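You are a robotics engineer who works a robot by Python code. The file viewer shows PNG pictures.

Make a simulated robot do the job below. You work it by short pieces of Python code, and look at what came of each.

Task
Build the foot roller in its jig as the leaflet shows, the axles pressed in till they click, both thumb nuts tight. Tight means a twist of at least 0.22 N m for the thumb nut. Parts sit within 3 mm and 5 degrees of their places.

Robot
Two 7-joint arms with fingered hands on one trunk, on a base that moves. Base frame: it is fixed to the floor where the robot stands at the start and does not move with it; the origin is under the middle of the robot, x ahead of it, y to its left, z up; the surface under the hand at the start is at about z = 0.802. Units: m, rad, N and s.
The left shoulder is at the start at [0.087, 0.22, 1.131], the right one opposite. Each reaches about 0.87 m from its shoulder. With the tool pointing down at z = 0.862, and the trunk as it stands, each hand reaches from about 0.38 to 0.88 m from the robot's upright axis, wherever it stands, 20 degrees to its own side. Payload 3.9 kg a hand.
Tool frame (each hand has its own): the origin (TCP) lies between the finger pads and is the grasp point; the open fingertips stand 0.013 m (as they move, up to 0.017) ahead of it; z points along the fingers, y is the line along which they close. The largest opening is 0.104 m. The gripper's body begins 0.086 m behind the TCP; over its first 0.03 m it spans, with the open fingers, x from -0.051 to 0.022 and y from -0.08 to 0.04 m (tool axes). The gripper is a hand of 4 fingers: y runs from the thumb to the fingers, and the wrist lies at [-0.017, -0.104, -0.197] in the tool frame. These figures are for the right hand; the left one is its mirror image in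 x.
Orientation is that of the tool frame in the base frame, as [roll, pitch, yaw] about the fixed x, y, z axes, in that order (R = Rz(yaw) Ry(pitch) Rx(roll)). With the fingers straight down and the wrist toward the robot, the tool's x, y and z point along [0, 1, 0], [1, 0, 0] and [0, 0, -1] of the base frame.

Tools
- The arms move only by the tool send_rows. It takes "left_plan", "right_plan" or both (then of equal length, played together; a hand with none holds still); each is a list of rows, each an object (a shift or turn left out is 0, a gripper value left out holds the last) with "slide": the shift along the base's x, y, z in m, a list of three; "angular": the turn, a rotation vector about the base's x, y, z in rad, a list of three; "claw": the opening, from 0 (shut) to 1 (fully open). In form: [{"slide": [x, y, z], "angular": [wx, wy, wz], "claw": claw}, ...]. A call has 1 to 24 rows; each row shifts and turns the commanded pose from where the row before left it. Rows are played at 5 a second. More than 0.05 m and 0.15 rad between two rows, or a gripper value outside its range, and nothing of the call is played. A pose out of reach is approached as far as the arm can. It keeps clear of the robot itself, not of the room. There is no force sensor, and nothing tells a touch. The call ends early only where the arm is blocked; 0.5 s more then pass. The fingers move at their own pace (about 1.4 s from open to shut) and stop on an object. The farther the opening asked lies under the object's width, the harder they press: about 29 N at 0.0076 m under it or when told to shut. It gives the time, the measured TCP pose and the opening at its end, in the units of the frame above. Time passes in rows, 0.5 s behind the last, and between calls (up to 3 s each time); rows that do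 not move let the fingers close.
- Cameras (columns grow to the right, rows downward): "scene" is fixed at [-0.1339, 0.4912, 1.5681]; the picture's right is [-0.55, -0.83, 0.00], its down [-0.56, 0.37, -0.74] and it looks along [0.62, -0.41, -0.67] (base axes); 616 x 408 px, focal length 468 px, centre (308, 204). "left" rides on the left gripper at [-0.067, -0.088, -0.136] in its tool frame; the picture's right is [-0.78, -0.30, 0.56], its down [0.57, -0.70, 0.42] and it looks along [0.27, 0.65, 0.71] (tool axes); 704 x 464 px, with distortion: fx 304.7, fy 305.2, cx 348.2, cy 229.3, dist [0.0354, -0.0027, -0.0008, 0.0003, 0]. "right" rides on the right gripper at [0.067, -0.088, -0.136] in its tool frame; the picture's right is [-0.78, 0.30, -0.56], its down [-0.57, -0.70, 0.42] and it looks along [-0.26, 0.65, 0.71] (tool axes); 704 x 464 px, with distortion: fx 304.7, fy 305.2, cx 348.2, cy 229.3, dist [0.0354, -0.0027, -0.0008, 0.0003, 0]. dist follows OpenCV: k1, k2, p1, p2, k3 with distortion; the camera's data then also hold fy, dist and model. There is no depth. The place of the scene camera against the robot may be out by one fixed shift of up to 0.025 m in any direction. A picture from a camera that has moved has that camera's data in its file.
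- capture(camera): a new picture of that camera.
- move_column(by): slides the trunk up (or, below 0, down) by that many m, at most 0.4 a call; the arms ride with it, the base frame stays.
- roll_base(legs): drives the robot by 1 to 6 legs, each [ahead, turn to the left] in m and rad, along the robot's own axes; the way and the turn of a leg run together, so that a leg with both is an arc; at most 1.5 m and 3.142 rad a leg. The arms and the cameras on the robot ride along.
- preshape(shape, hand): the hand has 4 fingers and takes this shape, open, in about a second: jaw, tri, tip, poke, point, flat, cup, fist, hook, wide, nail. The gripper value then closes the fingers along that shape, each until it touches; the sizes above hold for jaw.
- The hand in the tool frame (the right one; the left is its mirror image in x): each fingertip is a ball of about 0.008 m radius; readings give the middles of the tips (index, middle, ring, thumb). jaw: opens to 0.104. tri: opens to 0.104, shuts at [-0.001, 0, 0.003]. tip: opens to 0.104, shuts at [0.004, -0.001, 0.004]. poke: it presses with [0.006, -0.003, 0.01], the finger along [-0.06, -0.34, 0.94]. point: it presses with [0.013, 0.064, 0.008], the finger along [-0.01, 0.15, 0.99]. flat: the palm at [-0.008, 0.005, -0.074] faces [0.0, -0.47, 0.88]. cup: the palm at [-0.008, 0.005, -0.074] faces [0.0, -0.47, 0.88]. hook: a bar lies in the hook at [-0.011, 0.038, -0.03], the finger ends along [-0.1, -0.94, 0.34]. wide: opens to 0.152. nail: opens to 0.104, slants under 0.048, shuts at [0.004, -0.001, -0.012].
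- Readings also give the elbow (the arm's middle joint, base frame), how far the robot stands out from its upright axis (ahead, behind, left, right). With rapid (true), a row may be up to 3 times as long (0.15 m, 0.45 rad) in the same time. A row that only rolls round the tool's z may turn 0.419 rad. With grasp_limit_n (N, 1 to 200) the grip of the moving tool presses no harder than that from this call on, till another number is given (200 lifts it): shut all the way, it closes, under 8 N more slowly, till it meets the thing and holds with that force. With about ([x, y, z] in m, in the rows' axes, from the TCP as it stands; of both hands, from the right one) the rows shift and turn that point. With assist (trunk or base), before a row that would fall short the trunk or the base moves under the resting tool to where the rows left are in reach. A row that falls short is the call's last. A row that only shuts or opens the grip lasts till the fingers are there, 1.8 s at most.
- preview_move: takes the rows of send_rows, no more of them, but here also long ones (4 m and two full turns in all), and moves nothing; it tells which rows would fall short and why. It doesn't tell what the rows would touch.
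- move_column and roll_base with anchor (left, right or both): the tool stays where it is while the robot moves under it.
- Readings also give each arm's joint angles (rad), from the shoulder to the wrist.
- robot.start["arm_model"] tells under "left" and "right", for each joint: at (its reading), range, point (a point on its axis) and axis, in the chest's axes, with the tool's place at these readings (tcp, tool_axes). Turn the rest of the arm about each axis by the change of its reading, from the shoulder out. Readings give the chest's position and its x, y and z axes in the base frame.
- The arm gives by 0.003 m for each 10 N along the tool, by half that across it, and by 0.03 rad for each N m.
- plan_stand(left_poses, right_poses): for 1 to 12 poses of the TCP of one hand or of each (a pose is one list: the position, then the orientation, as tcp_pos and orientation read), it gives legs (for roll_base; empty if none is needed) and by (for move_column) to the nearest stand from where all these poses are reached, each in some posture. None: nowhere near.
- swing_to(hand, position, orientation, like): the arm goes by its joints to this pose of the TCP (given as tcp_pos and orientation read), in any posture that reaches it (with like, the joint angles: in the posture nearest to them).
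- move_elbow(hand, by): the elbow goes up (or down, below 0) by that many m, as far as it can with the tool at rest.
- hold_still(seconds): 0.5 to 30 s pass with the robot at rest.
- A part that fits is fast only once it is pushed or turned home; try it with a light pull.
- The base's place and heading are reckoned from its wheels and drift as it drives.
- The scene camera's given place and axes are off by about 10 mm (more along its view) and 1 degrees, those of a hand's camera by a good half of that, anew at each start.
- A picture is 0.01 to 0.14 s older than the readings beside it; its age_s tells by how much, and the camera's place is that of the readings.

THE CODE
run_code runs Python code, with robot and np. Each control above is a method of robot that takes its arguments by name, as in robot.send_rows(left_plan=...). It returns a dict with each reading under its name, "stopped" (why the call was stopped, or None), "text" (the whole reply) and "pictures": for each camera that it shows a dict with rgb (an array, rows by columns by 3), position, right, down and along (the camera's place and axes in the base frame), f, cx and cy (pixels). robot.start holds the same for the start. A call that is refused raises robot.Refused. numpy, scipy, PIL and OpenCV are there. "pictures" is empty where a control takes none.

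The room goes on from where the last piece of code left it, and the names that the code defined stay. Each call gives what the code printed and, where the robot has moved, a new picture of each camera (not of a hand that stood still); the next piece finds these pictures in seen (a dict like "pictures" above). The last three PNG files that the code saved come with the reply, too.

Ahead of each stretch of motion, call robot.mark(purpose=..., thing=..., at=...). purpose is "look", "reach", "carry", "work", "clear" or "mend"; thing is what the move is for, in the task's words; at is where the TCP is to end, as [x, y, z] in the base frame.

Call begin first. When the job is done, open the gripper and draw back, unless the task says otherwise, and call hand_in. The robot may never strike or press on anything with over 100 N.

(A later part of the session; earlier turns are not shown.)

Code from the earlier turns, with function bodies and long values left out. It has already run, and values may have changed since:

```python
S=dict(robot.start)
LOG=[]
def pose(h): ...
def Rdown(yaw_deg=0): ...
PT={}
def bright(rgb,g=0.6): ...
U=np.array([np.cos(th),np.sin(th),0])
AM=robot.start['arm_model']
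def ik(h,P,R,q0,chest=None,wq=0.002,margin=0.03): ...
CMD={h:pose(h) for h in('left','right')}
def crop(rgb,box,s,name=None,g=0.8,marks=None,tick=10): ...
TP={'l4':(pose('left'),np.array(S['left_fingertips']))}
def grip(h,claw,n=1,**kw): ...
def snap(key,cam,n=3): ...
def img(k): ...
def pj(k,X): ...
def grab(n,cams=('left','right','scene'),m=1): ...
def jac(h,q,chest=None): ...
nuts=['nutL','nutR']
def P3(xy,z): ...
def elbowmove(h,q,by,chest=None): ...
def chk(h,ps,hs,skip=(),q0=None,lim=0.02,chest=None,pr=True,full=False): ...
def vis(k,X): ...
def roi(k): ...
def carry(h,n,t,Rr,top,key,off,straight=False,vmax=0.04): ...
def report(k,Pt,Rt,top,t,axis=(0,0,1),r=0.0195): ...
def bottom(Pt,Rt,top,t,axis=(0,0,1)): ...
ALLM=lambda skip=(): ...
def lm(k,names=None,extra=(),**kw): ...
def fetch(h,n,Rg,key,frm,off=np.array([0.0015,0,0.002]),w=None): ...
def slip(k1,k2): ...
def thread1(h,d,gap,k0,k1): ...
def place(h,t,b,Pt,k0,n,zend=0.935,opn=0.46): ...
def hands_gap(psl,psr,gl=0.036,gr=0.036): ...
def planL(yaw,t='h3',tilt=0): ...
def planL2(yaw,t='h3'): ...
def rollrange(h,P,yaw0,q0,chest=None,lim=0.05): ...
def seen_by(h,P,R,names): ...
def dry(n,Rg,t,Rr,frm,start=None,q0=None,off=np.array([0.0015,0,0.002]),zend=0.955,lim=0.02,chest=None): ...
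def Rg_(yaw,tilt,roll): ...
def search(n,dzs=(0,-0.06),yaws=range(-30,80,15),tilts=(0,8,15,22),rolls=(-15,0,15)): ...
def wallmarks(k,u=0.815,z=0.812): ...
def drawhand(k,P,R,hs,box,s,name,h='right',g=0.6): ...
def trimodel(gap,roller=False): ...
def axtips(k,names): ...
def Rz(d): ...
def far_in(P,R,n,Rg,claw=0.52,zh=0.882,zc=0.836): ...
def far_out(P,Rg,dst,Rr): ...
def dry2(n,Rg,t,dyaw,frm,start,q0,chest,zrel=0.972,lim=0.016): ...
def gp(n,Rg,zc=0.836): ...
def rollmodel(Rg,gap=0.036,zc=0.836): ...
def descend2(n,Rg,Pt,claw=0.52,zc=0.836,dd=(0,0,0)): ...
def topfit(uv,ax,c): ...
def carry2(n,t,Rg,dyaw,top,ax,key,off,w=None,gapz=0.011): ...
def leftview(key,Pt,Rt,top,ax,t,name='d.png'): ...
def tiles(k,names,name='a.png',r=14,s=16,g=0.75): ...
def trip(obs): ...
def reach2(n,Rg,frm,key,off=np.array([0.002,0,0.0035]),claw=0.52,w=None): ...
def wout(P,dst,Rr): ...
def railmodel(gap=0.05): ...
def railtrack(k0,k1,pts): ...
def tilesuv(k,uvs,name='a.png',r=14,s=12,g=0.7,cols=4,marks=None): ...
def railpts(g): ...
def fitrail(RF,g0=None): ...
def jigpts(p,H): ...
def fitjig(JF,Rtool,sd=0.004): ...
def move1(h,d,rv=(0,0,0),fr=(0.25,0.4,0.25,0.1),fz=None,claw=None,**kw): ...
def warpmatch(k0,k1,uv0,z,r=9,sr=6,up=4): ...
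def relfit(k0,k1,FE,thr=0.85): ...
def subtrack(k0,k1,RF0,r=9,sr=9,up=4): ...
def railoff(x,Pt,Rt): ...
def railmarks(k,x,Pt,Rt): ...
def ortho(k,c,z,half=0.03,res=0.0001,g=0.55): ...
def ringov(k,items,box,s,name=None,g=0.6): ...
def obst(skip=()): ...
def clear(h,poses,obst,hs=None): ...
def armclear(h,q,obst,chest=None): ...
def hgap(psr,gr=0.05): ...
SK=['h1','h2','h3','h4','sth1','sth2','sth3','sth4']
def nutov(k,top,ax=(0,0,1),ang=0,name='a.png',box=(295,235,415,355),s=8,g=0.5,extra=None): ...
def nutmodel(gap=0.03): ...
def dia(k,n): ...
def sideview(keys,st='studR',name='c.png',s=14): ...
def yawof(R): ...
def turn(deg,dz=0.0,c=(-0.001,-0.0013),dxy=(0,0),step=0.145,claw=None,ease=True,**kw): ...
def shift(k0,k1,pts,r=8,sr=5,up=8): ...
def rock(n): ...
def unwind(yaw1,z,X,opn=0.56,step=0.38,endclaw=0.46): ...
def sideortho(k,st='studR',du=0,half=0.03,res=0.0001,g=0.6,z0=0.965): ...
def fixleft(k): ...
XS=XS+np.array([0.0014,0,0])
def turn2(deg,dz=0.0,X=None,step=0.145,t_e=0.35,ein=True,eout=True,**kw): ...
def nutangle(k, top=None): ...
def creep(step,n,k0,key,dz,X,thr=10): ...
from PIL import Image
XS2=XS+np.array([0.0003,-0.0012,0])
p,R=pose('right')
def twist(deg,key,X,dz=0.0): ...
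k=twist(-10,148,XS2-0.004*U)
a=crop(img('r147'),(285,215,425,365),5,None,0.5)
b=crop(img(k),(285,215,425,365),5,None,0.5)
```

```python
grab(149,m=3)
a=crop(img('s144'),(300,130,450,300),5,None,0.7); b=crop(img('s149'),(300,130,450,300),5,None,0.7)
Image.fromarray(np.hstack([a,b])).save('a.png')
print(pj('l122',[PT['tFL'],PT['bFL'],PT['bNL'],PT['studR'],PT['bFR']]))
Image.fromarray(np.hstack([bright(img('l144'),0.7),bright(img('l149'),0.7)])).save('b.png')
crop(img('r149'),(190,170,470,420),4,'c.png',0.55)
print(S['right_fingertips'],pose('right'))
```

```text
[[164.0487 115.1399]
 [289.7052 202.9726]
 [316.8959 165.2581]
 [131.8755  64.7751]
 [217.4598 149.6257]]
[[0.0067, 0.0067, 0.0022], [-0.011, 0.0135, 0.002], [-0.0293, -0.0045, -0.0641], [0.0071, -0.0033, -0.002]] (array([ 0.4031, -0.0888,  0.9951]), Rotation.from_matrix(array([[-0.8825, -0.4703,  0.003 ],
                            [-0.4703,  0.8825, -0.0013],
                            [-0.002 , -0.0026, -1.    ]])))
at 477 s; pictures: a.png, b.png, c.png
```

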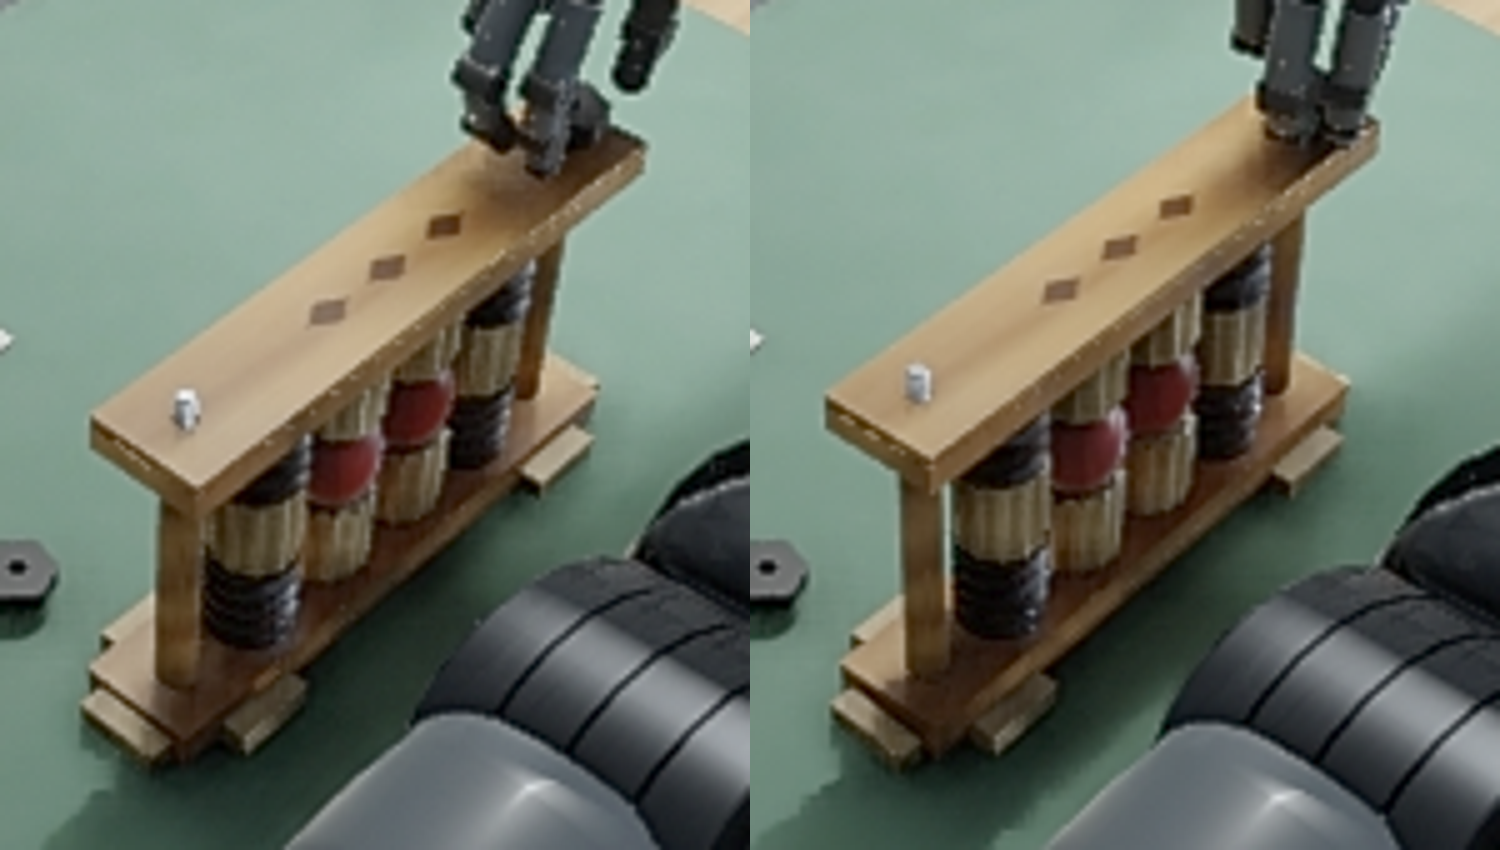

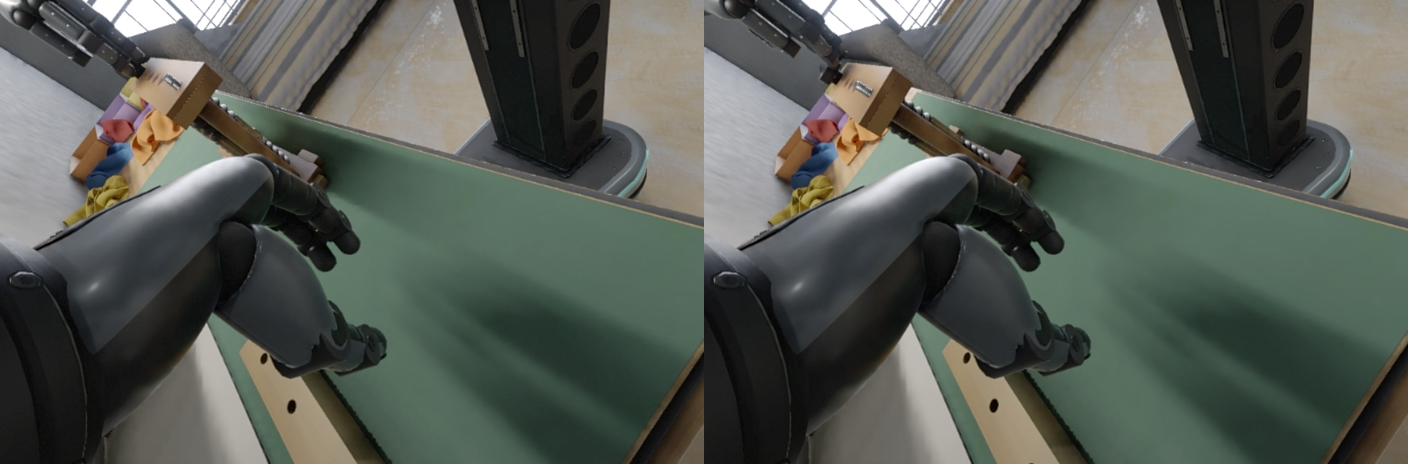

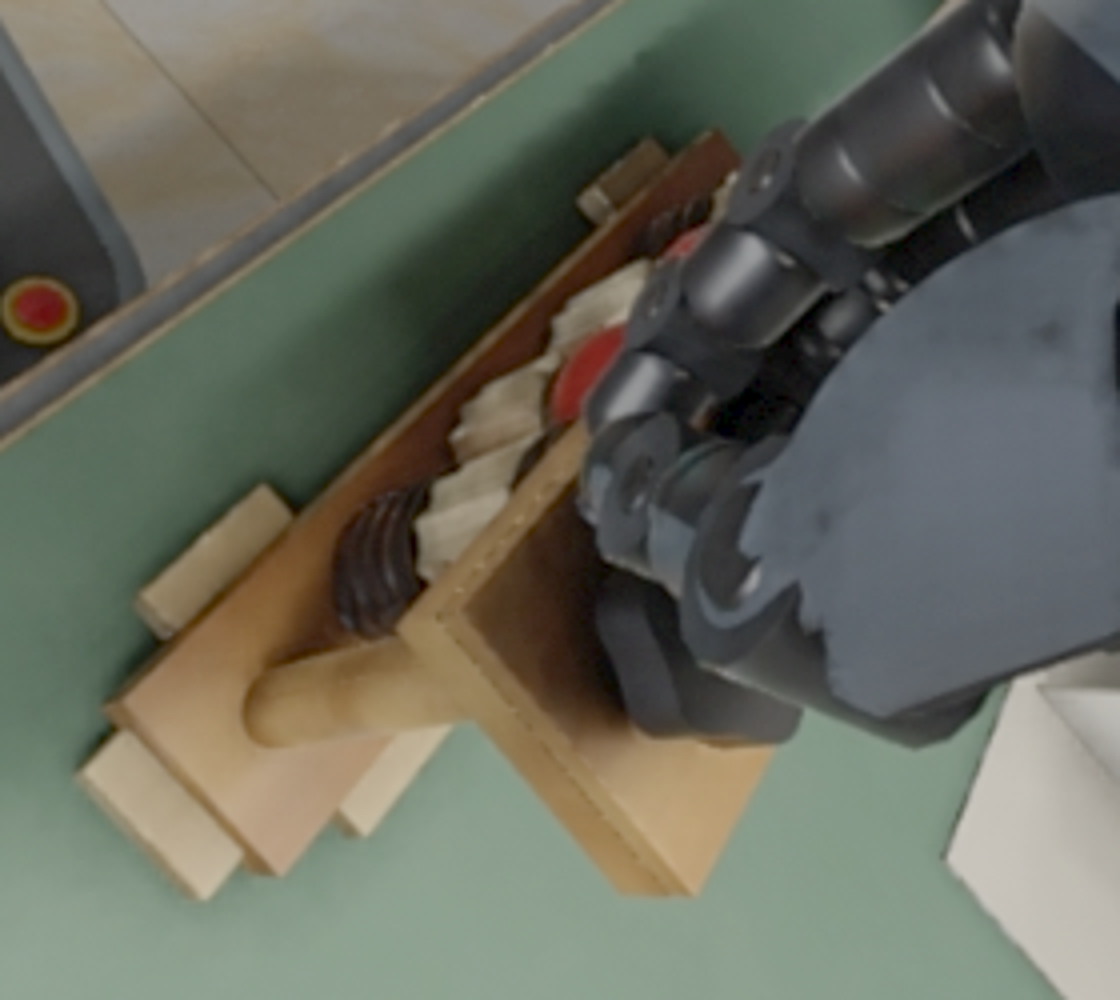

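```python
robot.mark(purpose='mend',thing='foot roller frame',at=[0.385,-0.093,0.995])
move1('right',-0.019*U,fr=(0.12,0.2,0.2,0.18,0.15,0.1,0.05))
grab(150,m=2); rock(150); print(S['right_fingertips'])
a=crop(img('s144'),(300,130,450,300),5,None,0.7); b=crop(img('s150'),(300,130,450,300),5,None,0.7)
Image.fromarray(np.hstack([a,b])).save('a.png')
crop(img('r150'),(190,170,470,440),4,'c.png',0.55)
for k in TP:
    if k[0]=='r':
        try: n=int(k[1:].split('_')[0])
        except: continue
        if n>=120:
            (p,R),tips,(pc,Rc)=TP[k]; y=R.apply([0,1,0])
            print(k,'yaw',round(np.degrees(np.arctan2(y[1],y[0]))),'rot',np.round((R*Rc.inv()).as_rotvec()*1000,1),'err',np.round((p-pc)*1000,1),'tips',np.round(tips[[0,1,3]]*1000,1).tolist())
```

```text
err mm [ 0.1 -0.6  3.3] rot [-0.0009 -0.0039 -0.0011] pos [ 0.3854 -0.0959  0.9938] open 0.0 None 478.7
rail shift mm U,V (scene) [ 8.6 -2. ] [0.98, 0.98] U (left) 5.3 0.81
[[0.0075, 0.004, 0.0038], [-0.0107, -0.0023, -0.0003], [-0.0293, -0.0045, -0.0641], [0.0003, 0.0011, -0.0008]]
r120 yaw 12 rot [ 0.8 -3.  -3.7] err [2.  0.5 3.5] tips [[10.1, 31.2, 4.1], [-11.0, 32.1, 3.9], [0.0, -31.7, 3.5]]
r121 yaw 12 rot [-0.8 -0.2 -1.8] err [ 1.1 -0.2 -0.4] tips [[10.6, 39.9, 3.2], [-11.3, 39.8, 3.9], [0.1, -41.1, 3.6]]
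r122 yaw 17 rot [ 3.  -2.9 -2.5] err [ 4.4 -0.3  1.4] tips [[10.4, 33.7, 4.6], [-10.8, 33.2, 4.1], [0.2, -34.7, 3.3]]
r124 yaw 30 rot [ 0.4 -2.7  1.6] err [ 2.2  0.3 -1.1] tips [[7.6, 19.1, 3.9], [-11.1, 19.3, 3.4], [0.7, -22.4, 3.4]]
r125 yaw 30 rot [-0.9 -2.4  0.6] err [ 2.1 -0.5  2.8] tips [[7.6, 19.1, 3.9], [-11.1, 19.3, 3.4], [0.9, -23.3, 3.8]]
r126 yaw -70 rot [-3.2  4.2  0.9] err [ 2.1 -0.6 -0.7] tips [[7.6, 19.1, 3.9], [-11.1, 19.3, 3.4], [0.9, -23.3, 3.8]]
r127 yaw -180 rot [-5.   0.6  1.8] err [ 3.  -0.7 -0.5] tips [[7.6, 19.1, 3.9], [-11.0, 19.4, 4.0], [-0.2, -23.6, 3.2]]
r128 yaw 72 rot [ 8.4  4.6 -2.5] err [2.6 1.4 0.3] tips [[8.3, 17.9, 4.1], [-11.0, 19.4, 4.0], [-0.2, -23.6, 3.2]]
r129 yaw 22 rot [-2.7 -3.9  1.2] err [1.2 1.4 1.4] tips [[10.1, 31.9, 4.1], [-10.9, 32.5, 3.7], [-0.3, -31.9, 3.3]]
r130 yaw -148 rot [-2.  -0.6 -4.7] err [ 2.  -2.1  2.3] tips [[9.2, 20.4, 2.8], [-11.6, 21.3, 3.9], [1.4, -22.0, 3.0]]
r131 yaw 70 rot [ 5.9 -0.  -5.5] err [1.7 0.5 2.7] tips [[9.2, 20.4, 2.8], [-11.6, 21.3, 3.9], [-0.2, -22.4, 3.2]]
r132 yaw 18 rot [-4.3  0.3  3. ] err [2.4 1.  3.3] tips [[9.8, 31.8, 3.9], [-10.8, 33.1, 3.8], [-0.1, -32.2, 2.6]]
r133 yaw -142 rot [-0.5 -0.9 -4.4] err [ 2.3 -0.4  1.6] tips [[9.6, 21.2, 3.6], [-10.3, 21.1, 4.4], [1.3, -22.1, 3.5]]
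r134 yaw 68 rot [ 3.2  0.9 -2.6] err [1.8 1.1 2.3] tips [[9.7, 20.1, 3.6], [-10.9, 21.7, 5.4], [-1.0, -23.3, 2.4]]
r135 yaw 16 rot [-2.  -7.4  1. ] err [ 1.3 -0.1  1.9] tips [[9.7, 32.2, 4.2], [-11.1, 32.1, 3.5], [-0.2, -33.0, 2.9]]
r136 yaw -134 rot [-1.8 -1.  -2.1] err [ 2.  -0.2  2.6] tips [[9.0, 21.6, 3.6], [-10.6, 21.1, 3.2], [0.4, -23.0, 2.5]]
r137_0 yaw 173 rot [ 3.7  6.2 -0.8] err [ 1.3 -2.1  1.9] tips [[9.1, 19.5, 4.3], [-11.6, 19.9, 4.1], [0.4, -23.0, 2.5]]
r137_1 yaw 120 rot [ 1.5 -1.4 -3.6] err [3.2 1.6 1.6] tips [[9.1, 19.5, 4.3], [-11.5, 20.5, 3.2], [0.4, -23.0, 2.5]]
r137_2 yaw 68 rot [ 4.4 -3.9  0.4] err [0.5 1.  1.4] tips [[9.1, 19.5, 4.3], [-11.5, 20.5, 3.2], [0.4, -23.0, 2.5]]
r138 yaw 14 rot [-2.8 -5.4  3.9] err [1.  0.8 1.9] tips [[9.1, 29.2, 3.6], [-11.1, 29.0, 3.2], [-0.6, -29.3, 3.1]]
r139_0 yaw -24 rot [ 1.2 -2.3  1.1] err [2.1 1.9 1.2] tips [[9.0, 19.9, 3.1], [-11.2, 22.0, 3.2], [0.5, -22.5, 2.2]]
r139_1 yaw -62 rot [-0.9 -3.9 -2.7] err [1.5 0.9 1.5] tips [[9.0, 19.9, 3.1], [-11.0, 20.9, 3.4], [0.5, -22.5, 2.2]]
r139_2 yaw -100 rot [-4.1 -2.3 -2.5] err [ 2.1 -0.4  1.6] tips [[9.0, 19.9, 3.1], [-10.7, 22.1, 3.9], [0.5, -22.5, 2.2]]
r139_3 yaw -138 rot [-0.3  1.9 -5.2] err [-0.1 -1.3  1.8] tips [[9.0, 19.9, 3.1], [-10.7, 22.1, 3.9], [2.2, -20.9, 1.5]]
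r139_4 yaw -176 rot [-3.   0.4 -4. ] err [ 2.6 -1.3  2. ] tips [[9.0, 19.9, 3.1], [-11.4, 20.8, 3.2], [-1.4, -22.3, 3.1]]
r139_5 yaw 146 rot [-4.4  2.5 -3.8] err [ 2.6 -1.5  2.3] tips [[7.9, 19.5, 4.0], [-11.4, 20.8, 3.2], [-1.4, -21.9, 2.7]]
r139_6 yaw 108 rot [-1.5  2.7 -0.6] err [ 1.4 -0.8  2.5] tips [[7.9, 19.5, 4.0], [-11.4, 20.8, 3.2], [-1.4, -21.9, 2.7]]
r139_7 yaw 70 rot [ 6.9 -0.4  1.5] err [0.4 0.2 2.5] tips [[7.9, 19.5, 4.0], [-11.2, 21.9, 3.3], [-1.4, -21.9, 2.7]]
r140 yaw 10 rot [-0.9 -0.6  1.7] err [1.7 1.2 2.1] tips [[9.8, 31.9, 3.7], [-10.8, 32.2, 4.5], [0.8, -32.3, 3.3]]
r141_0 yaw -20 rot [ 4.1 -3.2 -4.7] err [1.2 1.5 3.2] tips [[8.7, 20.9, 3.0], [-11.2, 22.5, 4.3], [-0.3, -22.2, 2.6]]
r141_1 yaw -50 rot [-0.1 -4.   1.9] err [2.6 0.6 3.3] tips [[8.7, 20.9, 3.0], [-11.2, 22.5, 4.3], [-0.5, -22.1, 2.1]]
r141_2 yaw -80 rot [2.4 1.4 0.5] err [ 2.4 -0.3  3.1] tips [[8.7, 20.9, 3.0], [-11.2, 22.5, 4.3], [-0.7, -21.7, 2.9]]
r141_3 yaw -110 rot [-3.2 -4.1 -3.9] err [ 3.1 -0.8  3.3] tips [[8.7, 20.9, 3.0], [-11.2, 22.5, 4.3], [-0.5, -20.6, 2.9]]
r141_4 yaw -140 rot [-3.8  1.5  0.7] err [ 3.1 -0.9  3.7] tips [[8.7, 20.9, 3.0], [-11.2, 22.5, 4.3], [0.8, -21.8, 3.0]]
r141_5 yaw -170 rot [-0.4  2.6 -4.7] err [ 1.  -2.2  3.2] tips [[8.6, 19.6, 3.8], [-10.8, 20.8, 3.1], [0.8, -21.8, 3.0]]
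r141_6 yaw 160 rot [-3.   0.5 -2.1] err [ 1.2 -2.1  3.2] tips [[8.5, 18.6, 2.5], [-10.9, 21.8, 3.7], [-2.6, -21.7, 2.0]]
r142_0 yaw 145 rot [-2.4  3.6  4.7] err [ 0.5 -2.6  2.9] tips [[7.3, 18.8, 3.4], [-10.9, 21.8, 3.7], [-3.5, -22.1, 2.7]]
r142_1 yaw 130 rot [3.  5.1 8.5] err [ 1.9 -1.4  4. ] tips [[7.3, 18.8, 3.4], [-11.1, 21.2, 4.0], [-2.4, -22.1, 2.9]]
r142_2 yaw 116 rot [-0.3  4.3  9.3] err [ 1.7 -1.6  4.1] tips [[8.3, 18.5, 4.3], [-11.3, 22.0, 3.7], [-2.3, -22.5, 3.7]]
r143_0 yaw 100 rot [ 6.7  0.2 -1.9] err [ 1.  -0.9  4.6] tips [[8.4, 14.9, 2.8], [-11.3, 22.0, 3.7], [3.8, -18.5, 2.5]]
r144 yaw 100 rot [ 5.  -2.2 -1.9] err [0.7 0.4 3.7] tips [[10.1, 34.2, 4.5], [-11.2, 34.0, 3.6], [-0.7, -34.7, 3.2]]
r145 yaw 146 rot [0.1 1.9 4.2] err [ 1.6 -1.5  4.8] tips [[10.1, 34.2, 4.5], [-11.2, 34.0, 3.6], [-0.7, -34.7, 3.2]]
r146 yaw 146 rot [-1.   3.8  0.2] err [ 1.3 -1.7  4.5] tips [[8.6, 17.2, 4.3], [-11.0, 19.5, 4.2], [0.9, -22.7, 2.5]]
r147 yaw 129 rot [2.8 2.2 9.4] err [ 0.3 -1.6  2.7] tips [[7.6, 13.8, 3.4], [-11.0, 19.5, 4.2], [-4.5, -23.6, 1.5]]
r148 yaw 118 rot [-1.3 -3.   0.9] err [-0.8  2.8  4.6] tips [[6.7, 6.7, 2.2], [-11.0, 13.5, 2.0], [7.1, -3.3, -2.0]]
r149 yaw 118 rot [-1.3 -3.   0.9] err [-0.8  2.8  4.6] tips [[6.7, 6.7, 2.2], [-11.0, 13.5, 2.0], [7.1, -3.3, -2.0]]
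r150 yaw 118 rot [-0.9 -3.9 -1.1] err [ 0.1 -0.6  3.3] tips [[7.5, 4.0, 3.8], [-10.7, -2.3, -0.3], [0.3, 1.1, -0.8]]
at 479 s; pictures: scene, right, a.png, c.png
```

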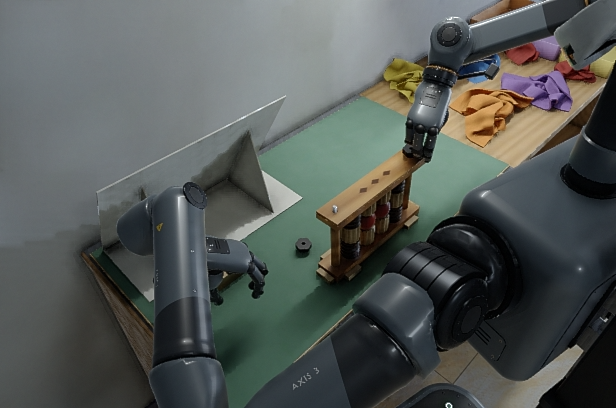

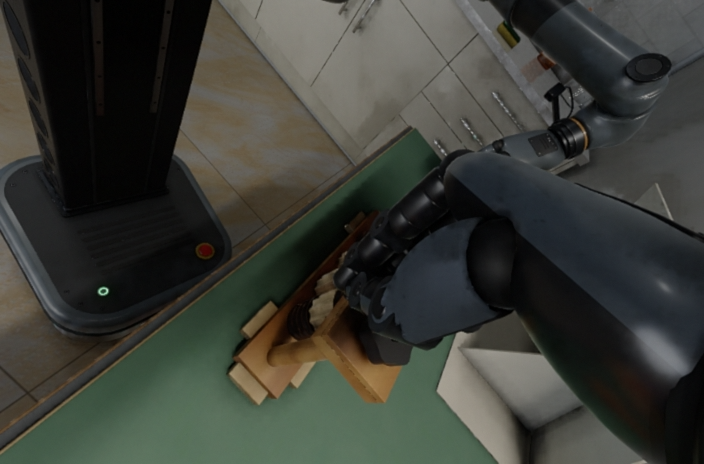

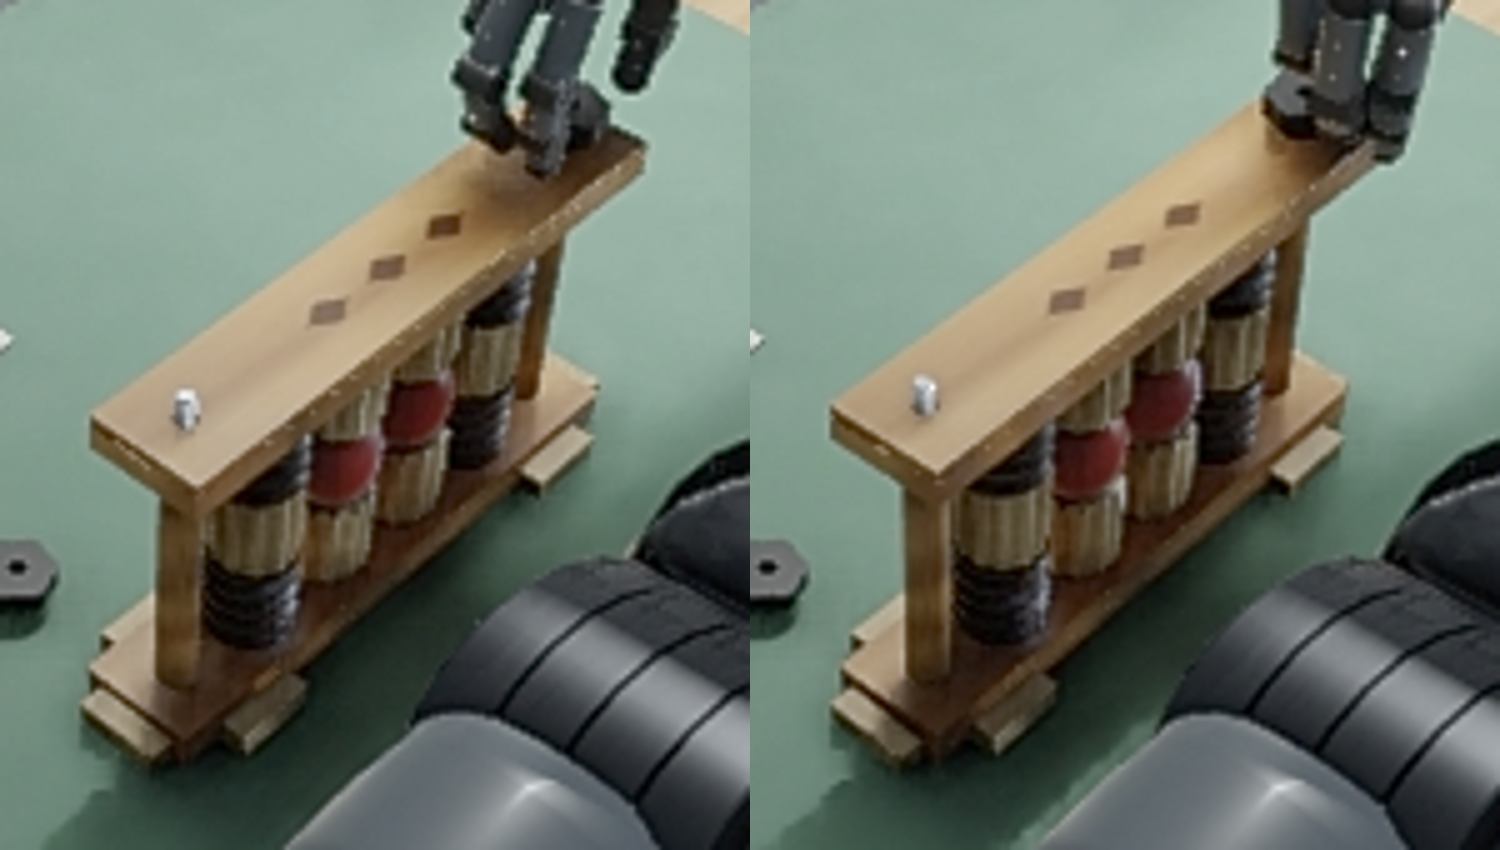

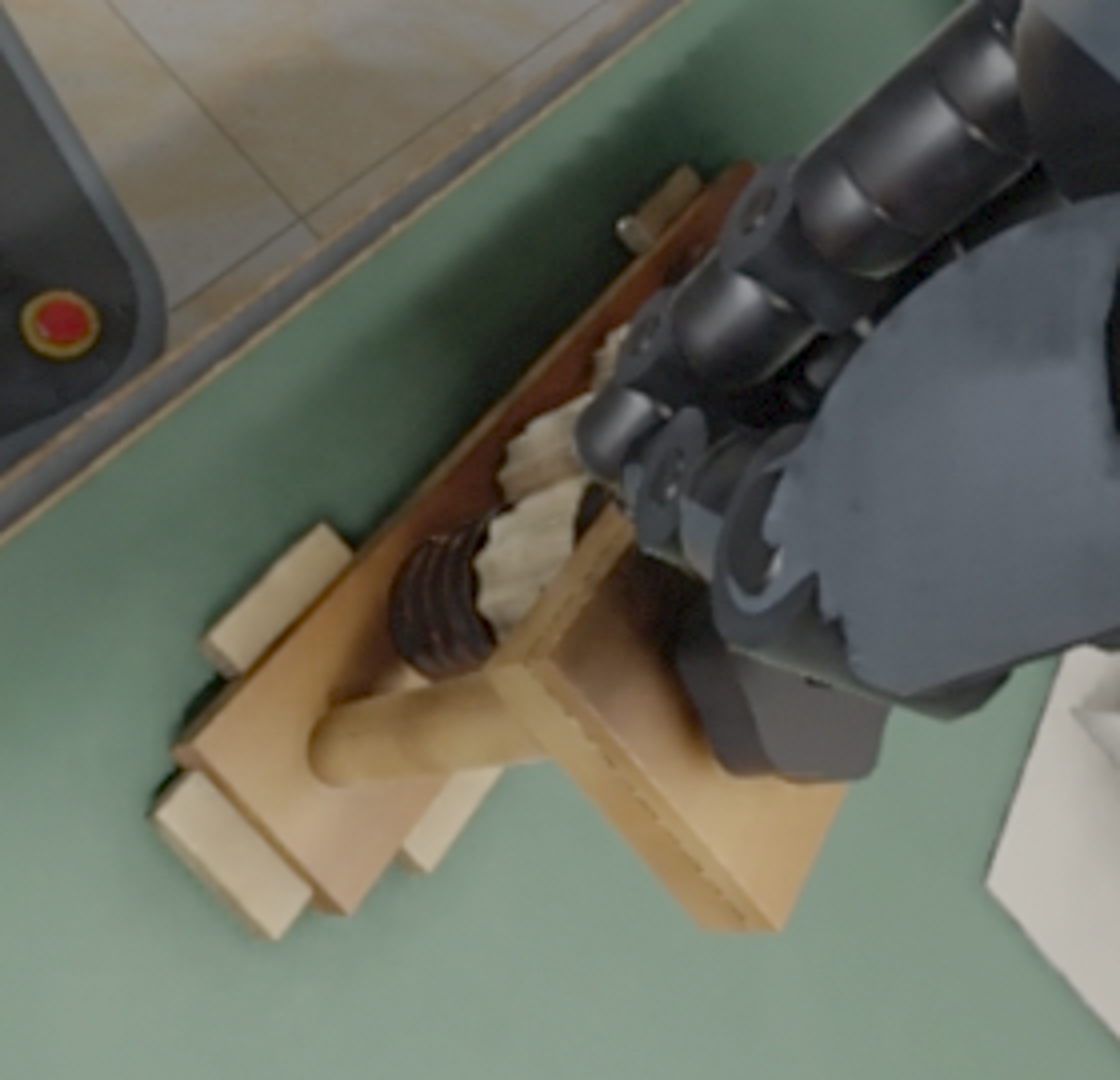

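```python
robot.mark(purpose='mend',thing='foot roller frame',at=[0.374,-0.098,0.995])
move1('right',-0.011*U,fr=(0.2,0.3,0.25,0.17,0.08))
grab(151,m=3); rock(151); print(S['right_fingertips'])
a=crop(img('s144'),(300,130,450,300),5,None,0.7); b=crop(img('s151'),(300,130,450,300),5,None,0.7)
Image.fromarray(np.hstack([a,b])).save('a.png')
crop(img('r151'),(190,190,470,460),4,'c.png',0.55)
q=np.array(S['right_joint angles'])
for qq in ([2.07,1.325,-2.173,1.972,-0.438,1.014,1.524],[1.993,1.262,-2.075,1.887,-0.461,1.171,1.375],AM['right']['at']):
    p,Rm,J,pts=jac('right',np.array(qq),None); print(np.round(J[3:],2))
```

```text
err mm [ 1.8 -0.4  4.4] rot [-0.0009 -0.0039  0.0009] pos [ 0.3763 -0.0979  0.9949] open 0.0 None 480.0
rail shift mm U,V (scene) [ 0.4 -1. ] [0.99, 0.99] U (left) -0.2 0.99
[[0.0075, 0.004, 0.0038], [-0.0107, -0.0023, -0.0003], [-0.0293, -0.0045, -0.0641], [0.0003, 0.0011, -0.0008]]
[[-0.    0.48  0.46  0.03  0.64 -0.3  -0.26]
 [-0.96 -0.26 -0.74  0.56  0.62  0.74  0.54]
 [ 0.3  -0.84  0.49  0.83 -0.45  0.6  -0.8 ]]
[[-0.    0.41  0.52  0.    0.65 -0.34 -0.38]
 [-0.96 -0.27 -0.71  0.55  0.64  0.73  0.47]
 [ 0.3  -0.87  0.47  0.84 -0.42  0.59 -0.8 ]]
[[-0.   -0.46  0.46 -0.54  0.49 -0.54  0.6 ]
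 [-0.96 -0.26 -0.89 -0.26  0.67  0.74  0.  ]
 [ 0.3  -0.85  0.02  0.8   0.56 -0.41 -0.8 ]]
at 480 s; pictures: scene, right, a.png, c.png
```

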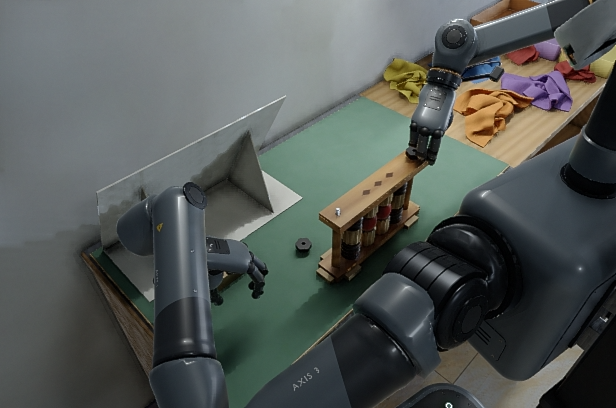

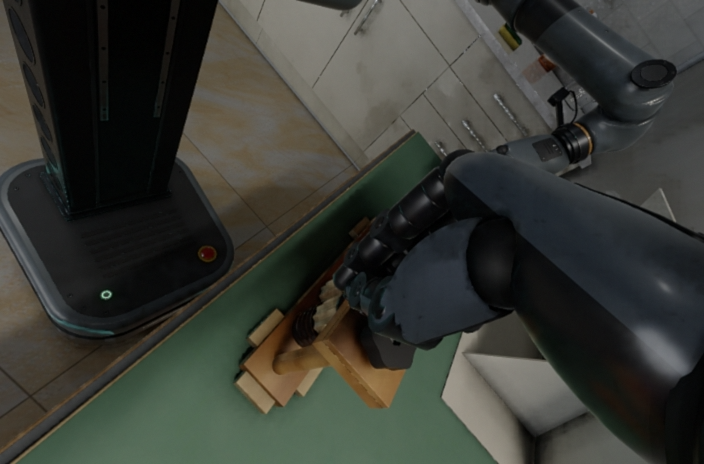

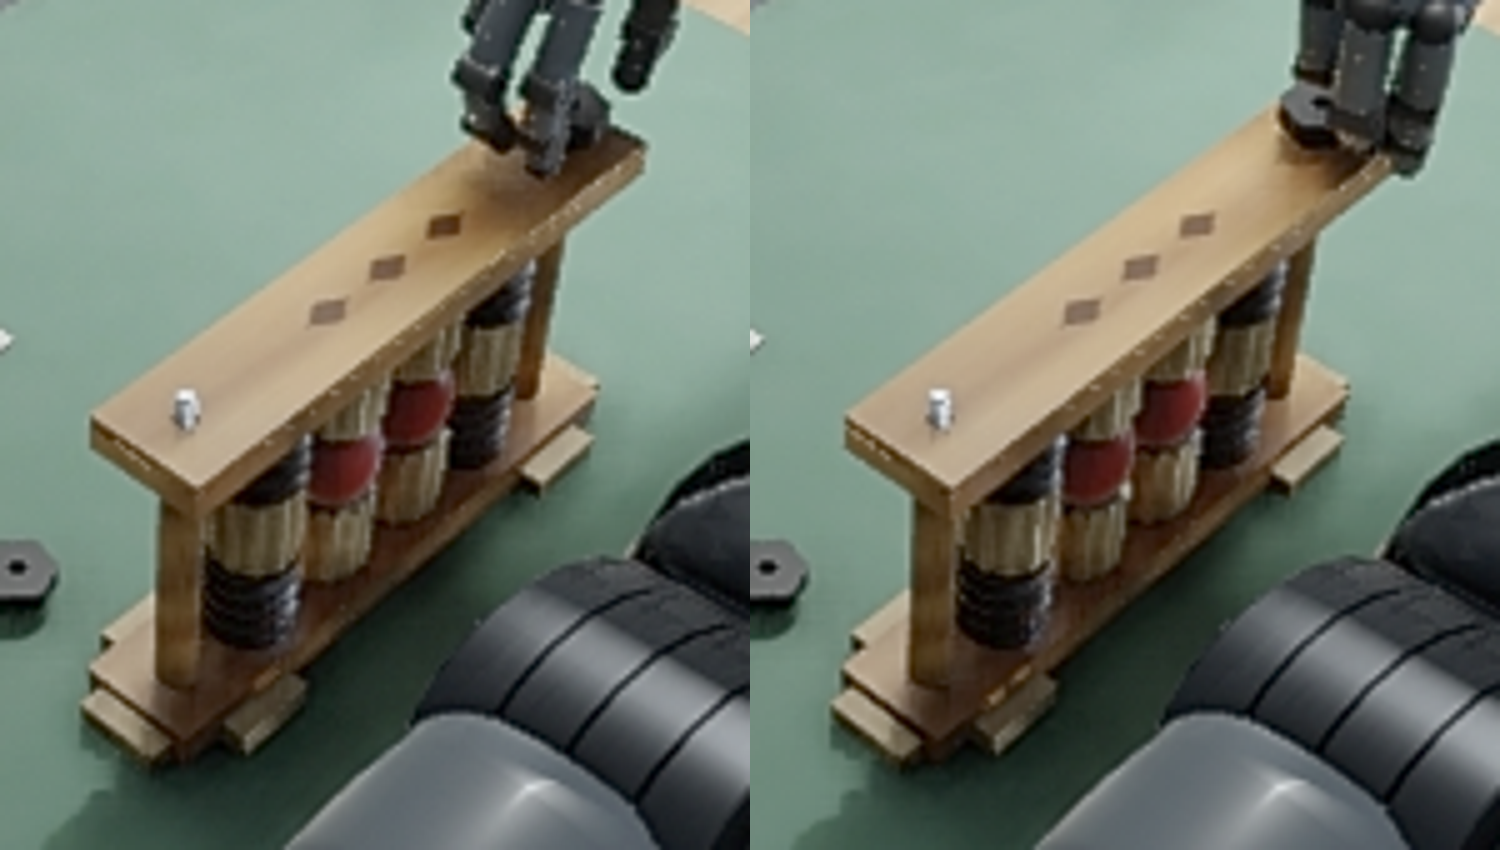

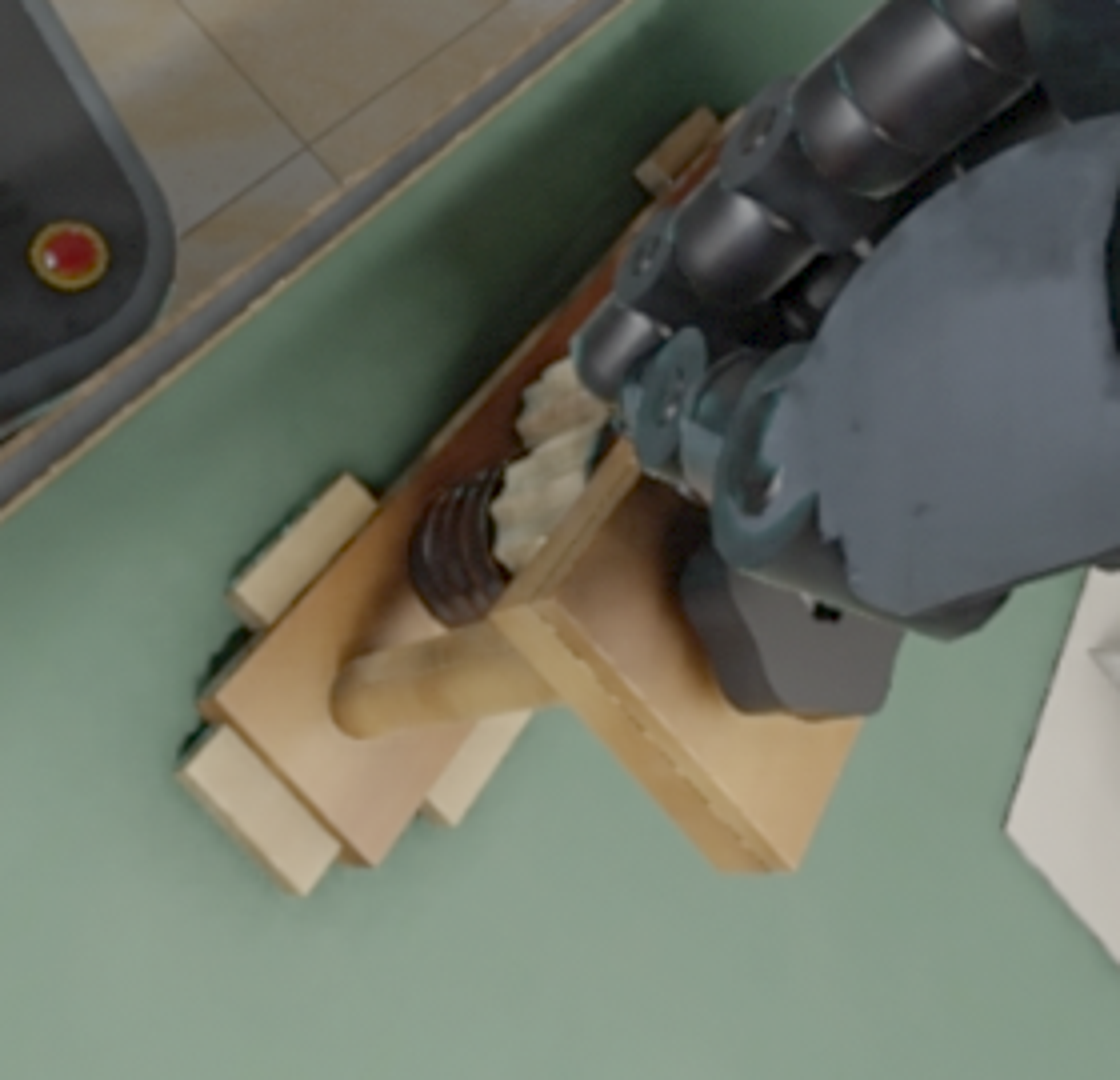

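```python
print(PT['nutL'],SK, nuts)
q0=np.array(S['right_joint angles'])
for yaw in (-50,-60,-70,-80,-90,-100,-110):
    P=P3(PT['nutL'],0.8297); Pa=P+np.array([0,0,0.19])
    qa,e=ik('right',P3(PT['studL'],1.03),Rdown(-60),np.array([2.0,1.0,-2.0,1.5,-0.4,1.5,-1.0]))
    ps=[(P3(PT['studL'],1.03),Rdown(-60)),(Pa+0.03*U,Rdown(yaw))]+[(P+0.03*U+np.array([0,0,z]),Rdown(yaw)) for z in (0.15,0.1,0.06,0.03)]+[(P,Rdown(yaw))]
    print(yaw,end=' '); chk('right',ps,trimodel(0.05),skip=list(SK)+['nutL'],q0=qa,lim=0.03)
```

```text
[0.4477 0.1622 0.8306] ['h1', 'h2', 'h3', 'h4', 'sth1', 'sth2', 'sth3', 'sth4'] ['nutL']
-50 r 6 rows mg 0.21 q2 @ 5 err 0.0 sig 0.304 fore (0.038, 'top') {'postL': (0.023, 20), 'top': (0.012, 20)} [2.2, -0.19, -2.16, 1.11, -1.06, 1.28, -0.84] E [0.29, -0.02, 1.24]
-60 r 6 rows mg 0.17 q2 @ 5 err 0.0 sig 0.27 fore (0.042, 'top') {'postL': (0.023, 20), 'top': (0.012, 20)} [2.17, -0.23, -2.19, 1.01, -0.97, 1.37, -0.77] E [0.29, -0.02, 1.23]
-70 r 6 rows mg 0.13 q2 @ 5 err 0.0 sig 0.23 fore (0.048, 'top') {'postL': (0.025, 20), 'top': (0.012, 20), 'base': (0.028, 9)} [2.12, -0.27, -2.22, 0.9, -0.89, 1.46, -0.69] E [0.29, -0.02, 1.21]
-80 r 6 rows mg 0.09 q2 @ 4 err 0.0 sig 0.184 fore (0.049, 'top') {'postL': (0.028, 20), 'top': (0.014, 20), 'base': (0.025, 5)} [2.07, -0.3, -2.26, 0.79, -0.8, 1.56, -0.61] E [0.3, -0.01, 1.2]
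-90 r 6 rows mg 0.04 q2 @ 4 err 0.001 sig 0.126 fore (0.051, 'top') {'plate': (0.024, 21), 'postL': (0.025, 14), 'top': (0.016, 20), 'base': (0.018, 6)} [2.0, -0.33, -2.3, 0.67, -0.73, 1.64, -0.53] E [0.3, -0.01, 1.18]
-100 r 6 rows mg 0.0 q6 @ 0 err 0.025 sig 0.036 fore (0.045, 'plate') {'plate': (0.012, 21), 'postL': (0.02, 14), 'top': (0.019, 20), 'base': (0.012, 6)} [1.93, -0.36, -2.34, 0.54, -0.65, 1.73, -0.43] E [0.3, -0.01, 1.16]
-110 r 6 rows mg 0.0 q6 @ 0 err 0.302 sig 0.011 fore (0.045, 'plate') {'plate': (0.003, 21), 'postL': (0.018, 14), 'top': (0.023, 20), 'base': (0.008, 6)} [2.97, 2.57, 2.57, 2.51, -0.1, -0.69, 3.0] E [0.06, -0.47, 1.05]
at 480 s; pictures: none, as the robot has not moved
```

```python
ob=obst(list(SK)+['nutL']); hs=trimodel(0.05); print(np.round(hs,3))
for yaw in (-45,-55,-60,-70):
    for du in (0,0.01,0.02):
        print(yaw,du,[clear('right',[(P3(PT['nutL'],z)+du*U,Rdown(yaw))],ob,hs)['top'] for z in (0.83,0.84,0.85,0.86,0.88,0.90,0.93,0.96)])
for dy in (0,0.04,0.07,0.1):
    print(dy,hands_gap([(CMD['left'][0]+[0,dy,0],CMD['left'][1])],[(P3(PT['nutL'],z),Rdown(-60)) for z in (0.83,0.86,0.9,0.95,1.0)],0.048,0.05))
```

```text
[[-0.01   0.032  0.004  0.008]
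 [-0.01   0.038 -0.012  0.009]
 [-0.01   0.045 -0.035  0.01 ]
 [-0.011  0.04  -0.056  0.01 ]
 [-0.012  0.035 -0.077  0.014]
 [ 0.011  0.032  0.004  0.008]
 [ 0.011  0.042 -0.012  0.009]
 [ 0.011  0.05  -0.035  0.01 ]
 [ 0.011  0.034 -0.077  0.014]
 [ 0.033  0.033 -0.035  0.01 ]
 [ 0.032  0.02  -0.035  0.008]
 [ 0.032  0.006 -0.037  0.009]
 [ 0.03  -0.007 -0.054  0.008]
 [ 0.034  0.031 -0.057  0.01 ]
 [ 0.036  0.028 -0.08   0.015]
 [ 0.    -0.032  0.003  0.008]
 [ 0.    -0.04  -0.02   0.01 ]
 [ 0.001 -0.045 -0.05   0.013]
 [ 0.002 -0.04  -0.075  0.022]
 [ 0.    -0.012 -0.105  0.028]
 [ 0.025 -0.012 -0.105  0.028]
 [-0.067 -0.09  -0.145  0.024]
 [-0.067 -0.088 -0.136  0.022]
 [-0.04  -0.075 -0.14   0.012]
 [ 0.017 -0.104 -0.197  0.055]]
-45 0 [(0.012, 20), (0.007, 20), (0.005, 20), (0.005, 20), (0.006, 20), (0.016, 20), (0.024, 12), (0.033, 11)]
-45 0.01 [(0.02, 20), (0.016, 20), (0.015, 20), (0.015, 20), (0.016, 20), (0.024, 20), (0.034, 12), (0.042, 11)]
-45 0.02 [(0.024, 24), (0.026, 20), (0.025, 20), (0.025, 20), (0.026, 20), (0.032, 20), (0.044, 12), (0.051, 16)]
-55 0 [(0.012, 20), (0.007, 20), (0.005, 20), (0.005, 20), (0.007, 20), (0.016, 20), (0.023, 12), (0.031, 11)]
-55 0.01 [(0.02, 20), (0.017, 20), (0.015, 20), (0.015, 20), (0.016, 20), (0.024, 20), (0.033, 12), (0.039, 11)]
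-55 0.02 [(0.029, 20), (0.026, 20), (0.025, 20), (0.025, 20), (0.026, 20), (0.032, 20), (0.043, 12), (0.048, 11)]
-60 0 [(0.012, 20), (0.007, 20), (0.005, 20), (0.005, 20), (0.006, 20), (0.016, 20), (0.023, 12), (0.03, 11)]
-60 0.01 [(0.02, 20), (0.016, 20), (0.015, 20), (0.015, 20), (0.016, 20), (0.024, 20), (0.033, 12), (0.038, 11)]
-60 0.02 [(0.029, 20), (0.026, 20), (0.025, 20), (0.025, 20), (0.026, 20), (0.032, 20), (0.042, 12), (0.047, 11)]
-70 0 [(0.012, 20), (0.007, 20), (0.005, 20), (0.005, 20), (0.007, 20), (0.014, 14), (0.02, 11), (0.027, 11)]
-70 0.01 [(0.021, 20), (0.017, 20), (0.015, 20), (0.015, 20), (0.016, 20), (0.024, 14), (0.03, 11), (0.036, 11)]
-70 0.02 [(0.03, 20), (0.027, 20), (0.025, 20), (0.025, 20), (0.026, 20), (0.033, 20), (0.04, 11), (0.045, 11)]
0 [0.029 0.05  0.072 0.098 0.113]
0.04 [0.062 0.077 0.095 0.125 0.15 ]
0.07 [0.089 0.101 0.116 0.145 0.177]
0.1 [0.117 0.126 0.14  0.166 0.199]
at 480 s; pictures: none, as the robot has not moved
```

```python
qL=np.array(S['left_joint angles']); print(qL,S['left_elbow'])
for by in (0.1,0.15,0.2,0.25,0.3):
    try:
        o=elbowmove('left',qL,by); print(by,o)
    except Exception as e: print(e)
for l in LOG:
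    pass
# history of right elbow around the switch
prev=None
for l in LOG:
    if 'right_elbow' in l and l.get('clock',0)>330:
        E=np.array(l['right_elbow'])
        if prev is None or np.linalg.norm(E-prev)>0.06: print(l['clock'],l['right_tcp_pos'],E,l['right_joint angles'],np.round(l['right_orientation'],2)); prev=E
```

```text
[-0.255  1.302  0.316  2.108  2.023 -1.627 -1.349] [0.0556, 0.5036, 1.0629]
0.1 [-0.4297  1.6534  0.3251  2.071   2.2683 -1.3627 -1.5079]
0.15 [-0.7235  1.8385  0.5311  2.0301  2.4201 -1.2462 -1.6226]
0.2 [-1.1448  1.8877  0.9192  1.999   2.4531 -1.2173 -1.6612]
0.25 [-1.1448  1.8877  0.9192  1.999   2.4531 -1.2173 -1.6612]
0.3 [-1.1448  1.8877  0.9192  1.999   2.4531 -1.2173 -1.6612]
330.8 [0.38, 0.052, 0.9827] [ 0.3211 -0.2646  1.2439] [2.094, 0.737, -1.349, 2.189, -1.868, 1.702, -1.114] [ 2.86 -0.05  1.45]
336.3 [0.7619, 0.0268, 0.8818] [ 0.3732 -0.2661  1.1103] [1.639, 0.6, -1.529, 1.044, -2.026, 0.682, -2.248] [2.82 0.   1.79]
342.3 [0.3701, 0.1002, 1.007] [ 0.3155 -0.2544  1.2588] [2.145, 0.714, -1.3, 2.152, -1.892, 1.557, -1.34] [2.82 0.   1.73]
349.9 [0.679, -0.2381, 0.8611] [ 0.3579 -0.3211  1.128 ] [1.656, 0.805, -1.637, 1.018, -1.847, 1.634, -1.279] [-3.14  0.    0.22]
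354.6 [0.6799, -0.2359, 0.9033] [ 0.3609 -0.3154  1.1886] [1.602, 0.77, -1.651, 1.004, -1.868, 1.583, -1.237] [3.14 0.   0.22]
358.4 [0.4161, 0.03, 1.0177] [ 0.3191 -0.3438  1.2832] [1.881, 0.977, -1.393, 2.135, -1.789, 1.314, -1.712] [-3.14  0.    1.78]
367.7 [0.3988, -0.2247, 0.8619] [ 0.112  -0.4962  1.2258] [1.285, 1.899, -1.593, 2.429, -2.1, 0.62, -2.309] [ 3.14 -0.    1.86]
373.2 [0.4105, -0.0873, 1.0091] [ 0.1985 -0.4683  1.246 ] [1.651, 1.578, -1.356, 2.347, -1.621, 0.969, -2.424] [3.14 0.   2.1 ]
377.9 [0.4109, -0.0904, 0.9985] [ 0.3173 -0.3145  1.3069] [2.033, 0.904, -1.702, 1.99, -1.445, 1.805, -0.564] [3.14 0.   0.35]
384.2 [0.4105, -0.0858, 0.9945] [ 0.1948 -0.4544  1.2857] [2.159, 1.541, -2.211, 2.199, -0.813, 0.616, 2.423] [ 3.14 -0.01  2.82]
396.5 [0.4101, -0.0923, 0.9945] [ 0.3262 -0.3029  1.3036] [2.049, 0.84, -1.986, 1.649, -0.766, 1.758, 0.354] [ 3.14 -0.   -1.02]
400.7 [0.4091, -0.0879, 0.9949] [ 0.1903 -0.4549  1.2884] [2.14, 1.555, -2.185, 2.211, -0.874, 0.609, 2.505] [ 3.14 -0.    2.79]
412.1 [0.4121, -0.0905, 0.9932] [ 0.3299 -0.3021  1.2984] [2.019, 0.831, -1.936, 1.649, -0.836, 1.791, 0.297] [ 3.14 -0.   -0.91]
416.5 [0.4093, -0.0872, 0.9934] [ 0.1885 -0.4526  1.2926] [2.204, 1.55, -2.25, 2.222, -0.881, 0.586, 2.543] [ 3.14 -0.    2.76]
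427.3 [0.4124, -0.0901, 0.9931] [ 0.3281 -0.2932  1.3063] [2.049, 0.806, -1.95, 1.663, -0.883, 1.794, 0.185] [ 3.14 -0.   -0.77]
431.5 [0.4108, -0.0881, 0.9918] [ 0.2536 -0.4115  1.2957] [2.07, 1.292, -2.171, 1.944, -0.426, 1.059, 1.447] [ 3.14  0.   -2.61]
433.6 [0.408, -0.0873, 0.9914] [ 0.1901 -0.4577  1.2894] [2.164, 1.56, -2.21, 2.225, -0.904, 0.592, 2.553] [3.14 0.   2.76]
441.4 [0.4119, -0.0856, 0.9923] [ 0.2712 -0.3728  1.321 ] [2.1, 1.157, -1.726, 2.286, -1.731, 1.44, -1.189] [ 3.14 -0.    1.15]
442.8 [0.412, -0.0873, 0.9924] [ 0.3056 -0.3185  1.3223] [2.1, 0.923, -1.759, 2.046, -1.478, 1.712, -0.658] [ 3.14 -0.    0.49]
448.3 [0.4109, -0.0916, 0.9926] [ 0.2856 -0.3824  1.293 ] [2.0, 1.14, -2.08, 1.792, -0.459, 1.328, 1.148] [ 3.14 -0.   -2.17]
449.7 [0.4091, -0.0902, 0.9927] [ 0.2336 -0.4216  1.2969] [2.086, 1.367, -2.196, 2.016, -0.459, 0.929, 1.628] [-3.14 -0.   -2.83]
460.4 [0.4129, -0.0873, 0.9943] [ 0.2935 -0.3312  1.3288] [2.124, 0.984, -1.756, 2.124, -1.555, 1.635, -0.822] [ 3.14 -0.    0.7 ]
467.8 [0.4088, -0.0927, 0.9934] [ 0.2855 -0.3833  1.2917] [2.012, 1.145, -2.089, 1.796, -0.449, 1.328, 1.148] [ 3.14 -0.   -2.18]
470.3 [0.4084, -0.0901, 0.9951] [ 0.2227 -0.4342  1.2925] [2.089, 1.424, -2.19, 2.066, -0.51, 0.852, 1.77] [ 3.14  0.   -2.97]
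473.1 [0.4099, -0.0928, 0.9953] [ 0.2876 -0.3848  1.2828] [1.979, 1.148, -2.046, 1.789, -0.473, 1.346, 1.157] [ 3.14 -0.   -2.16]
478.7 [0.3854, -0.0959, 0.9938] [ 0.2368 -0.4303  1.29  ] [2.046, 1.388, -2.129, 2.039, -0.503, 1.035, 1.539] [-3.14  0.   -2.65]
at 480 s; pictures: none, as the robot has not moved
```

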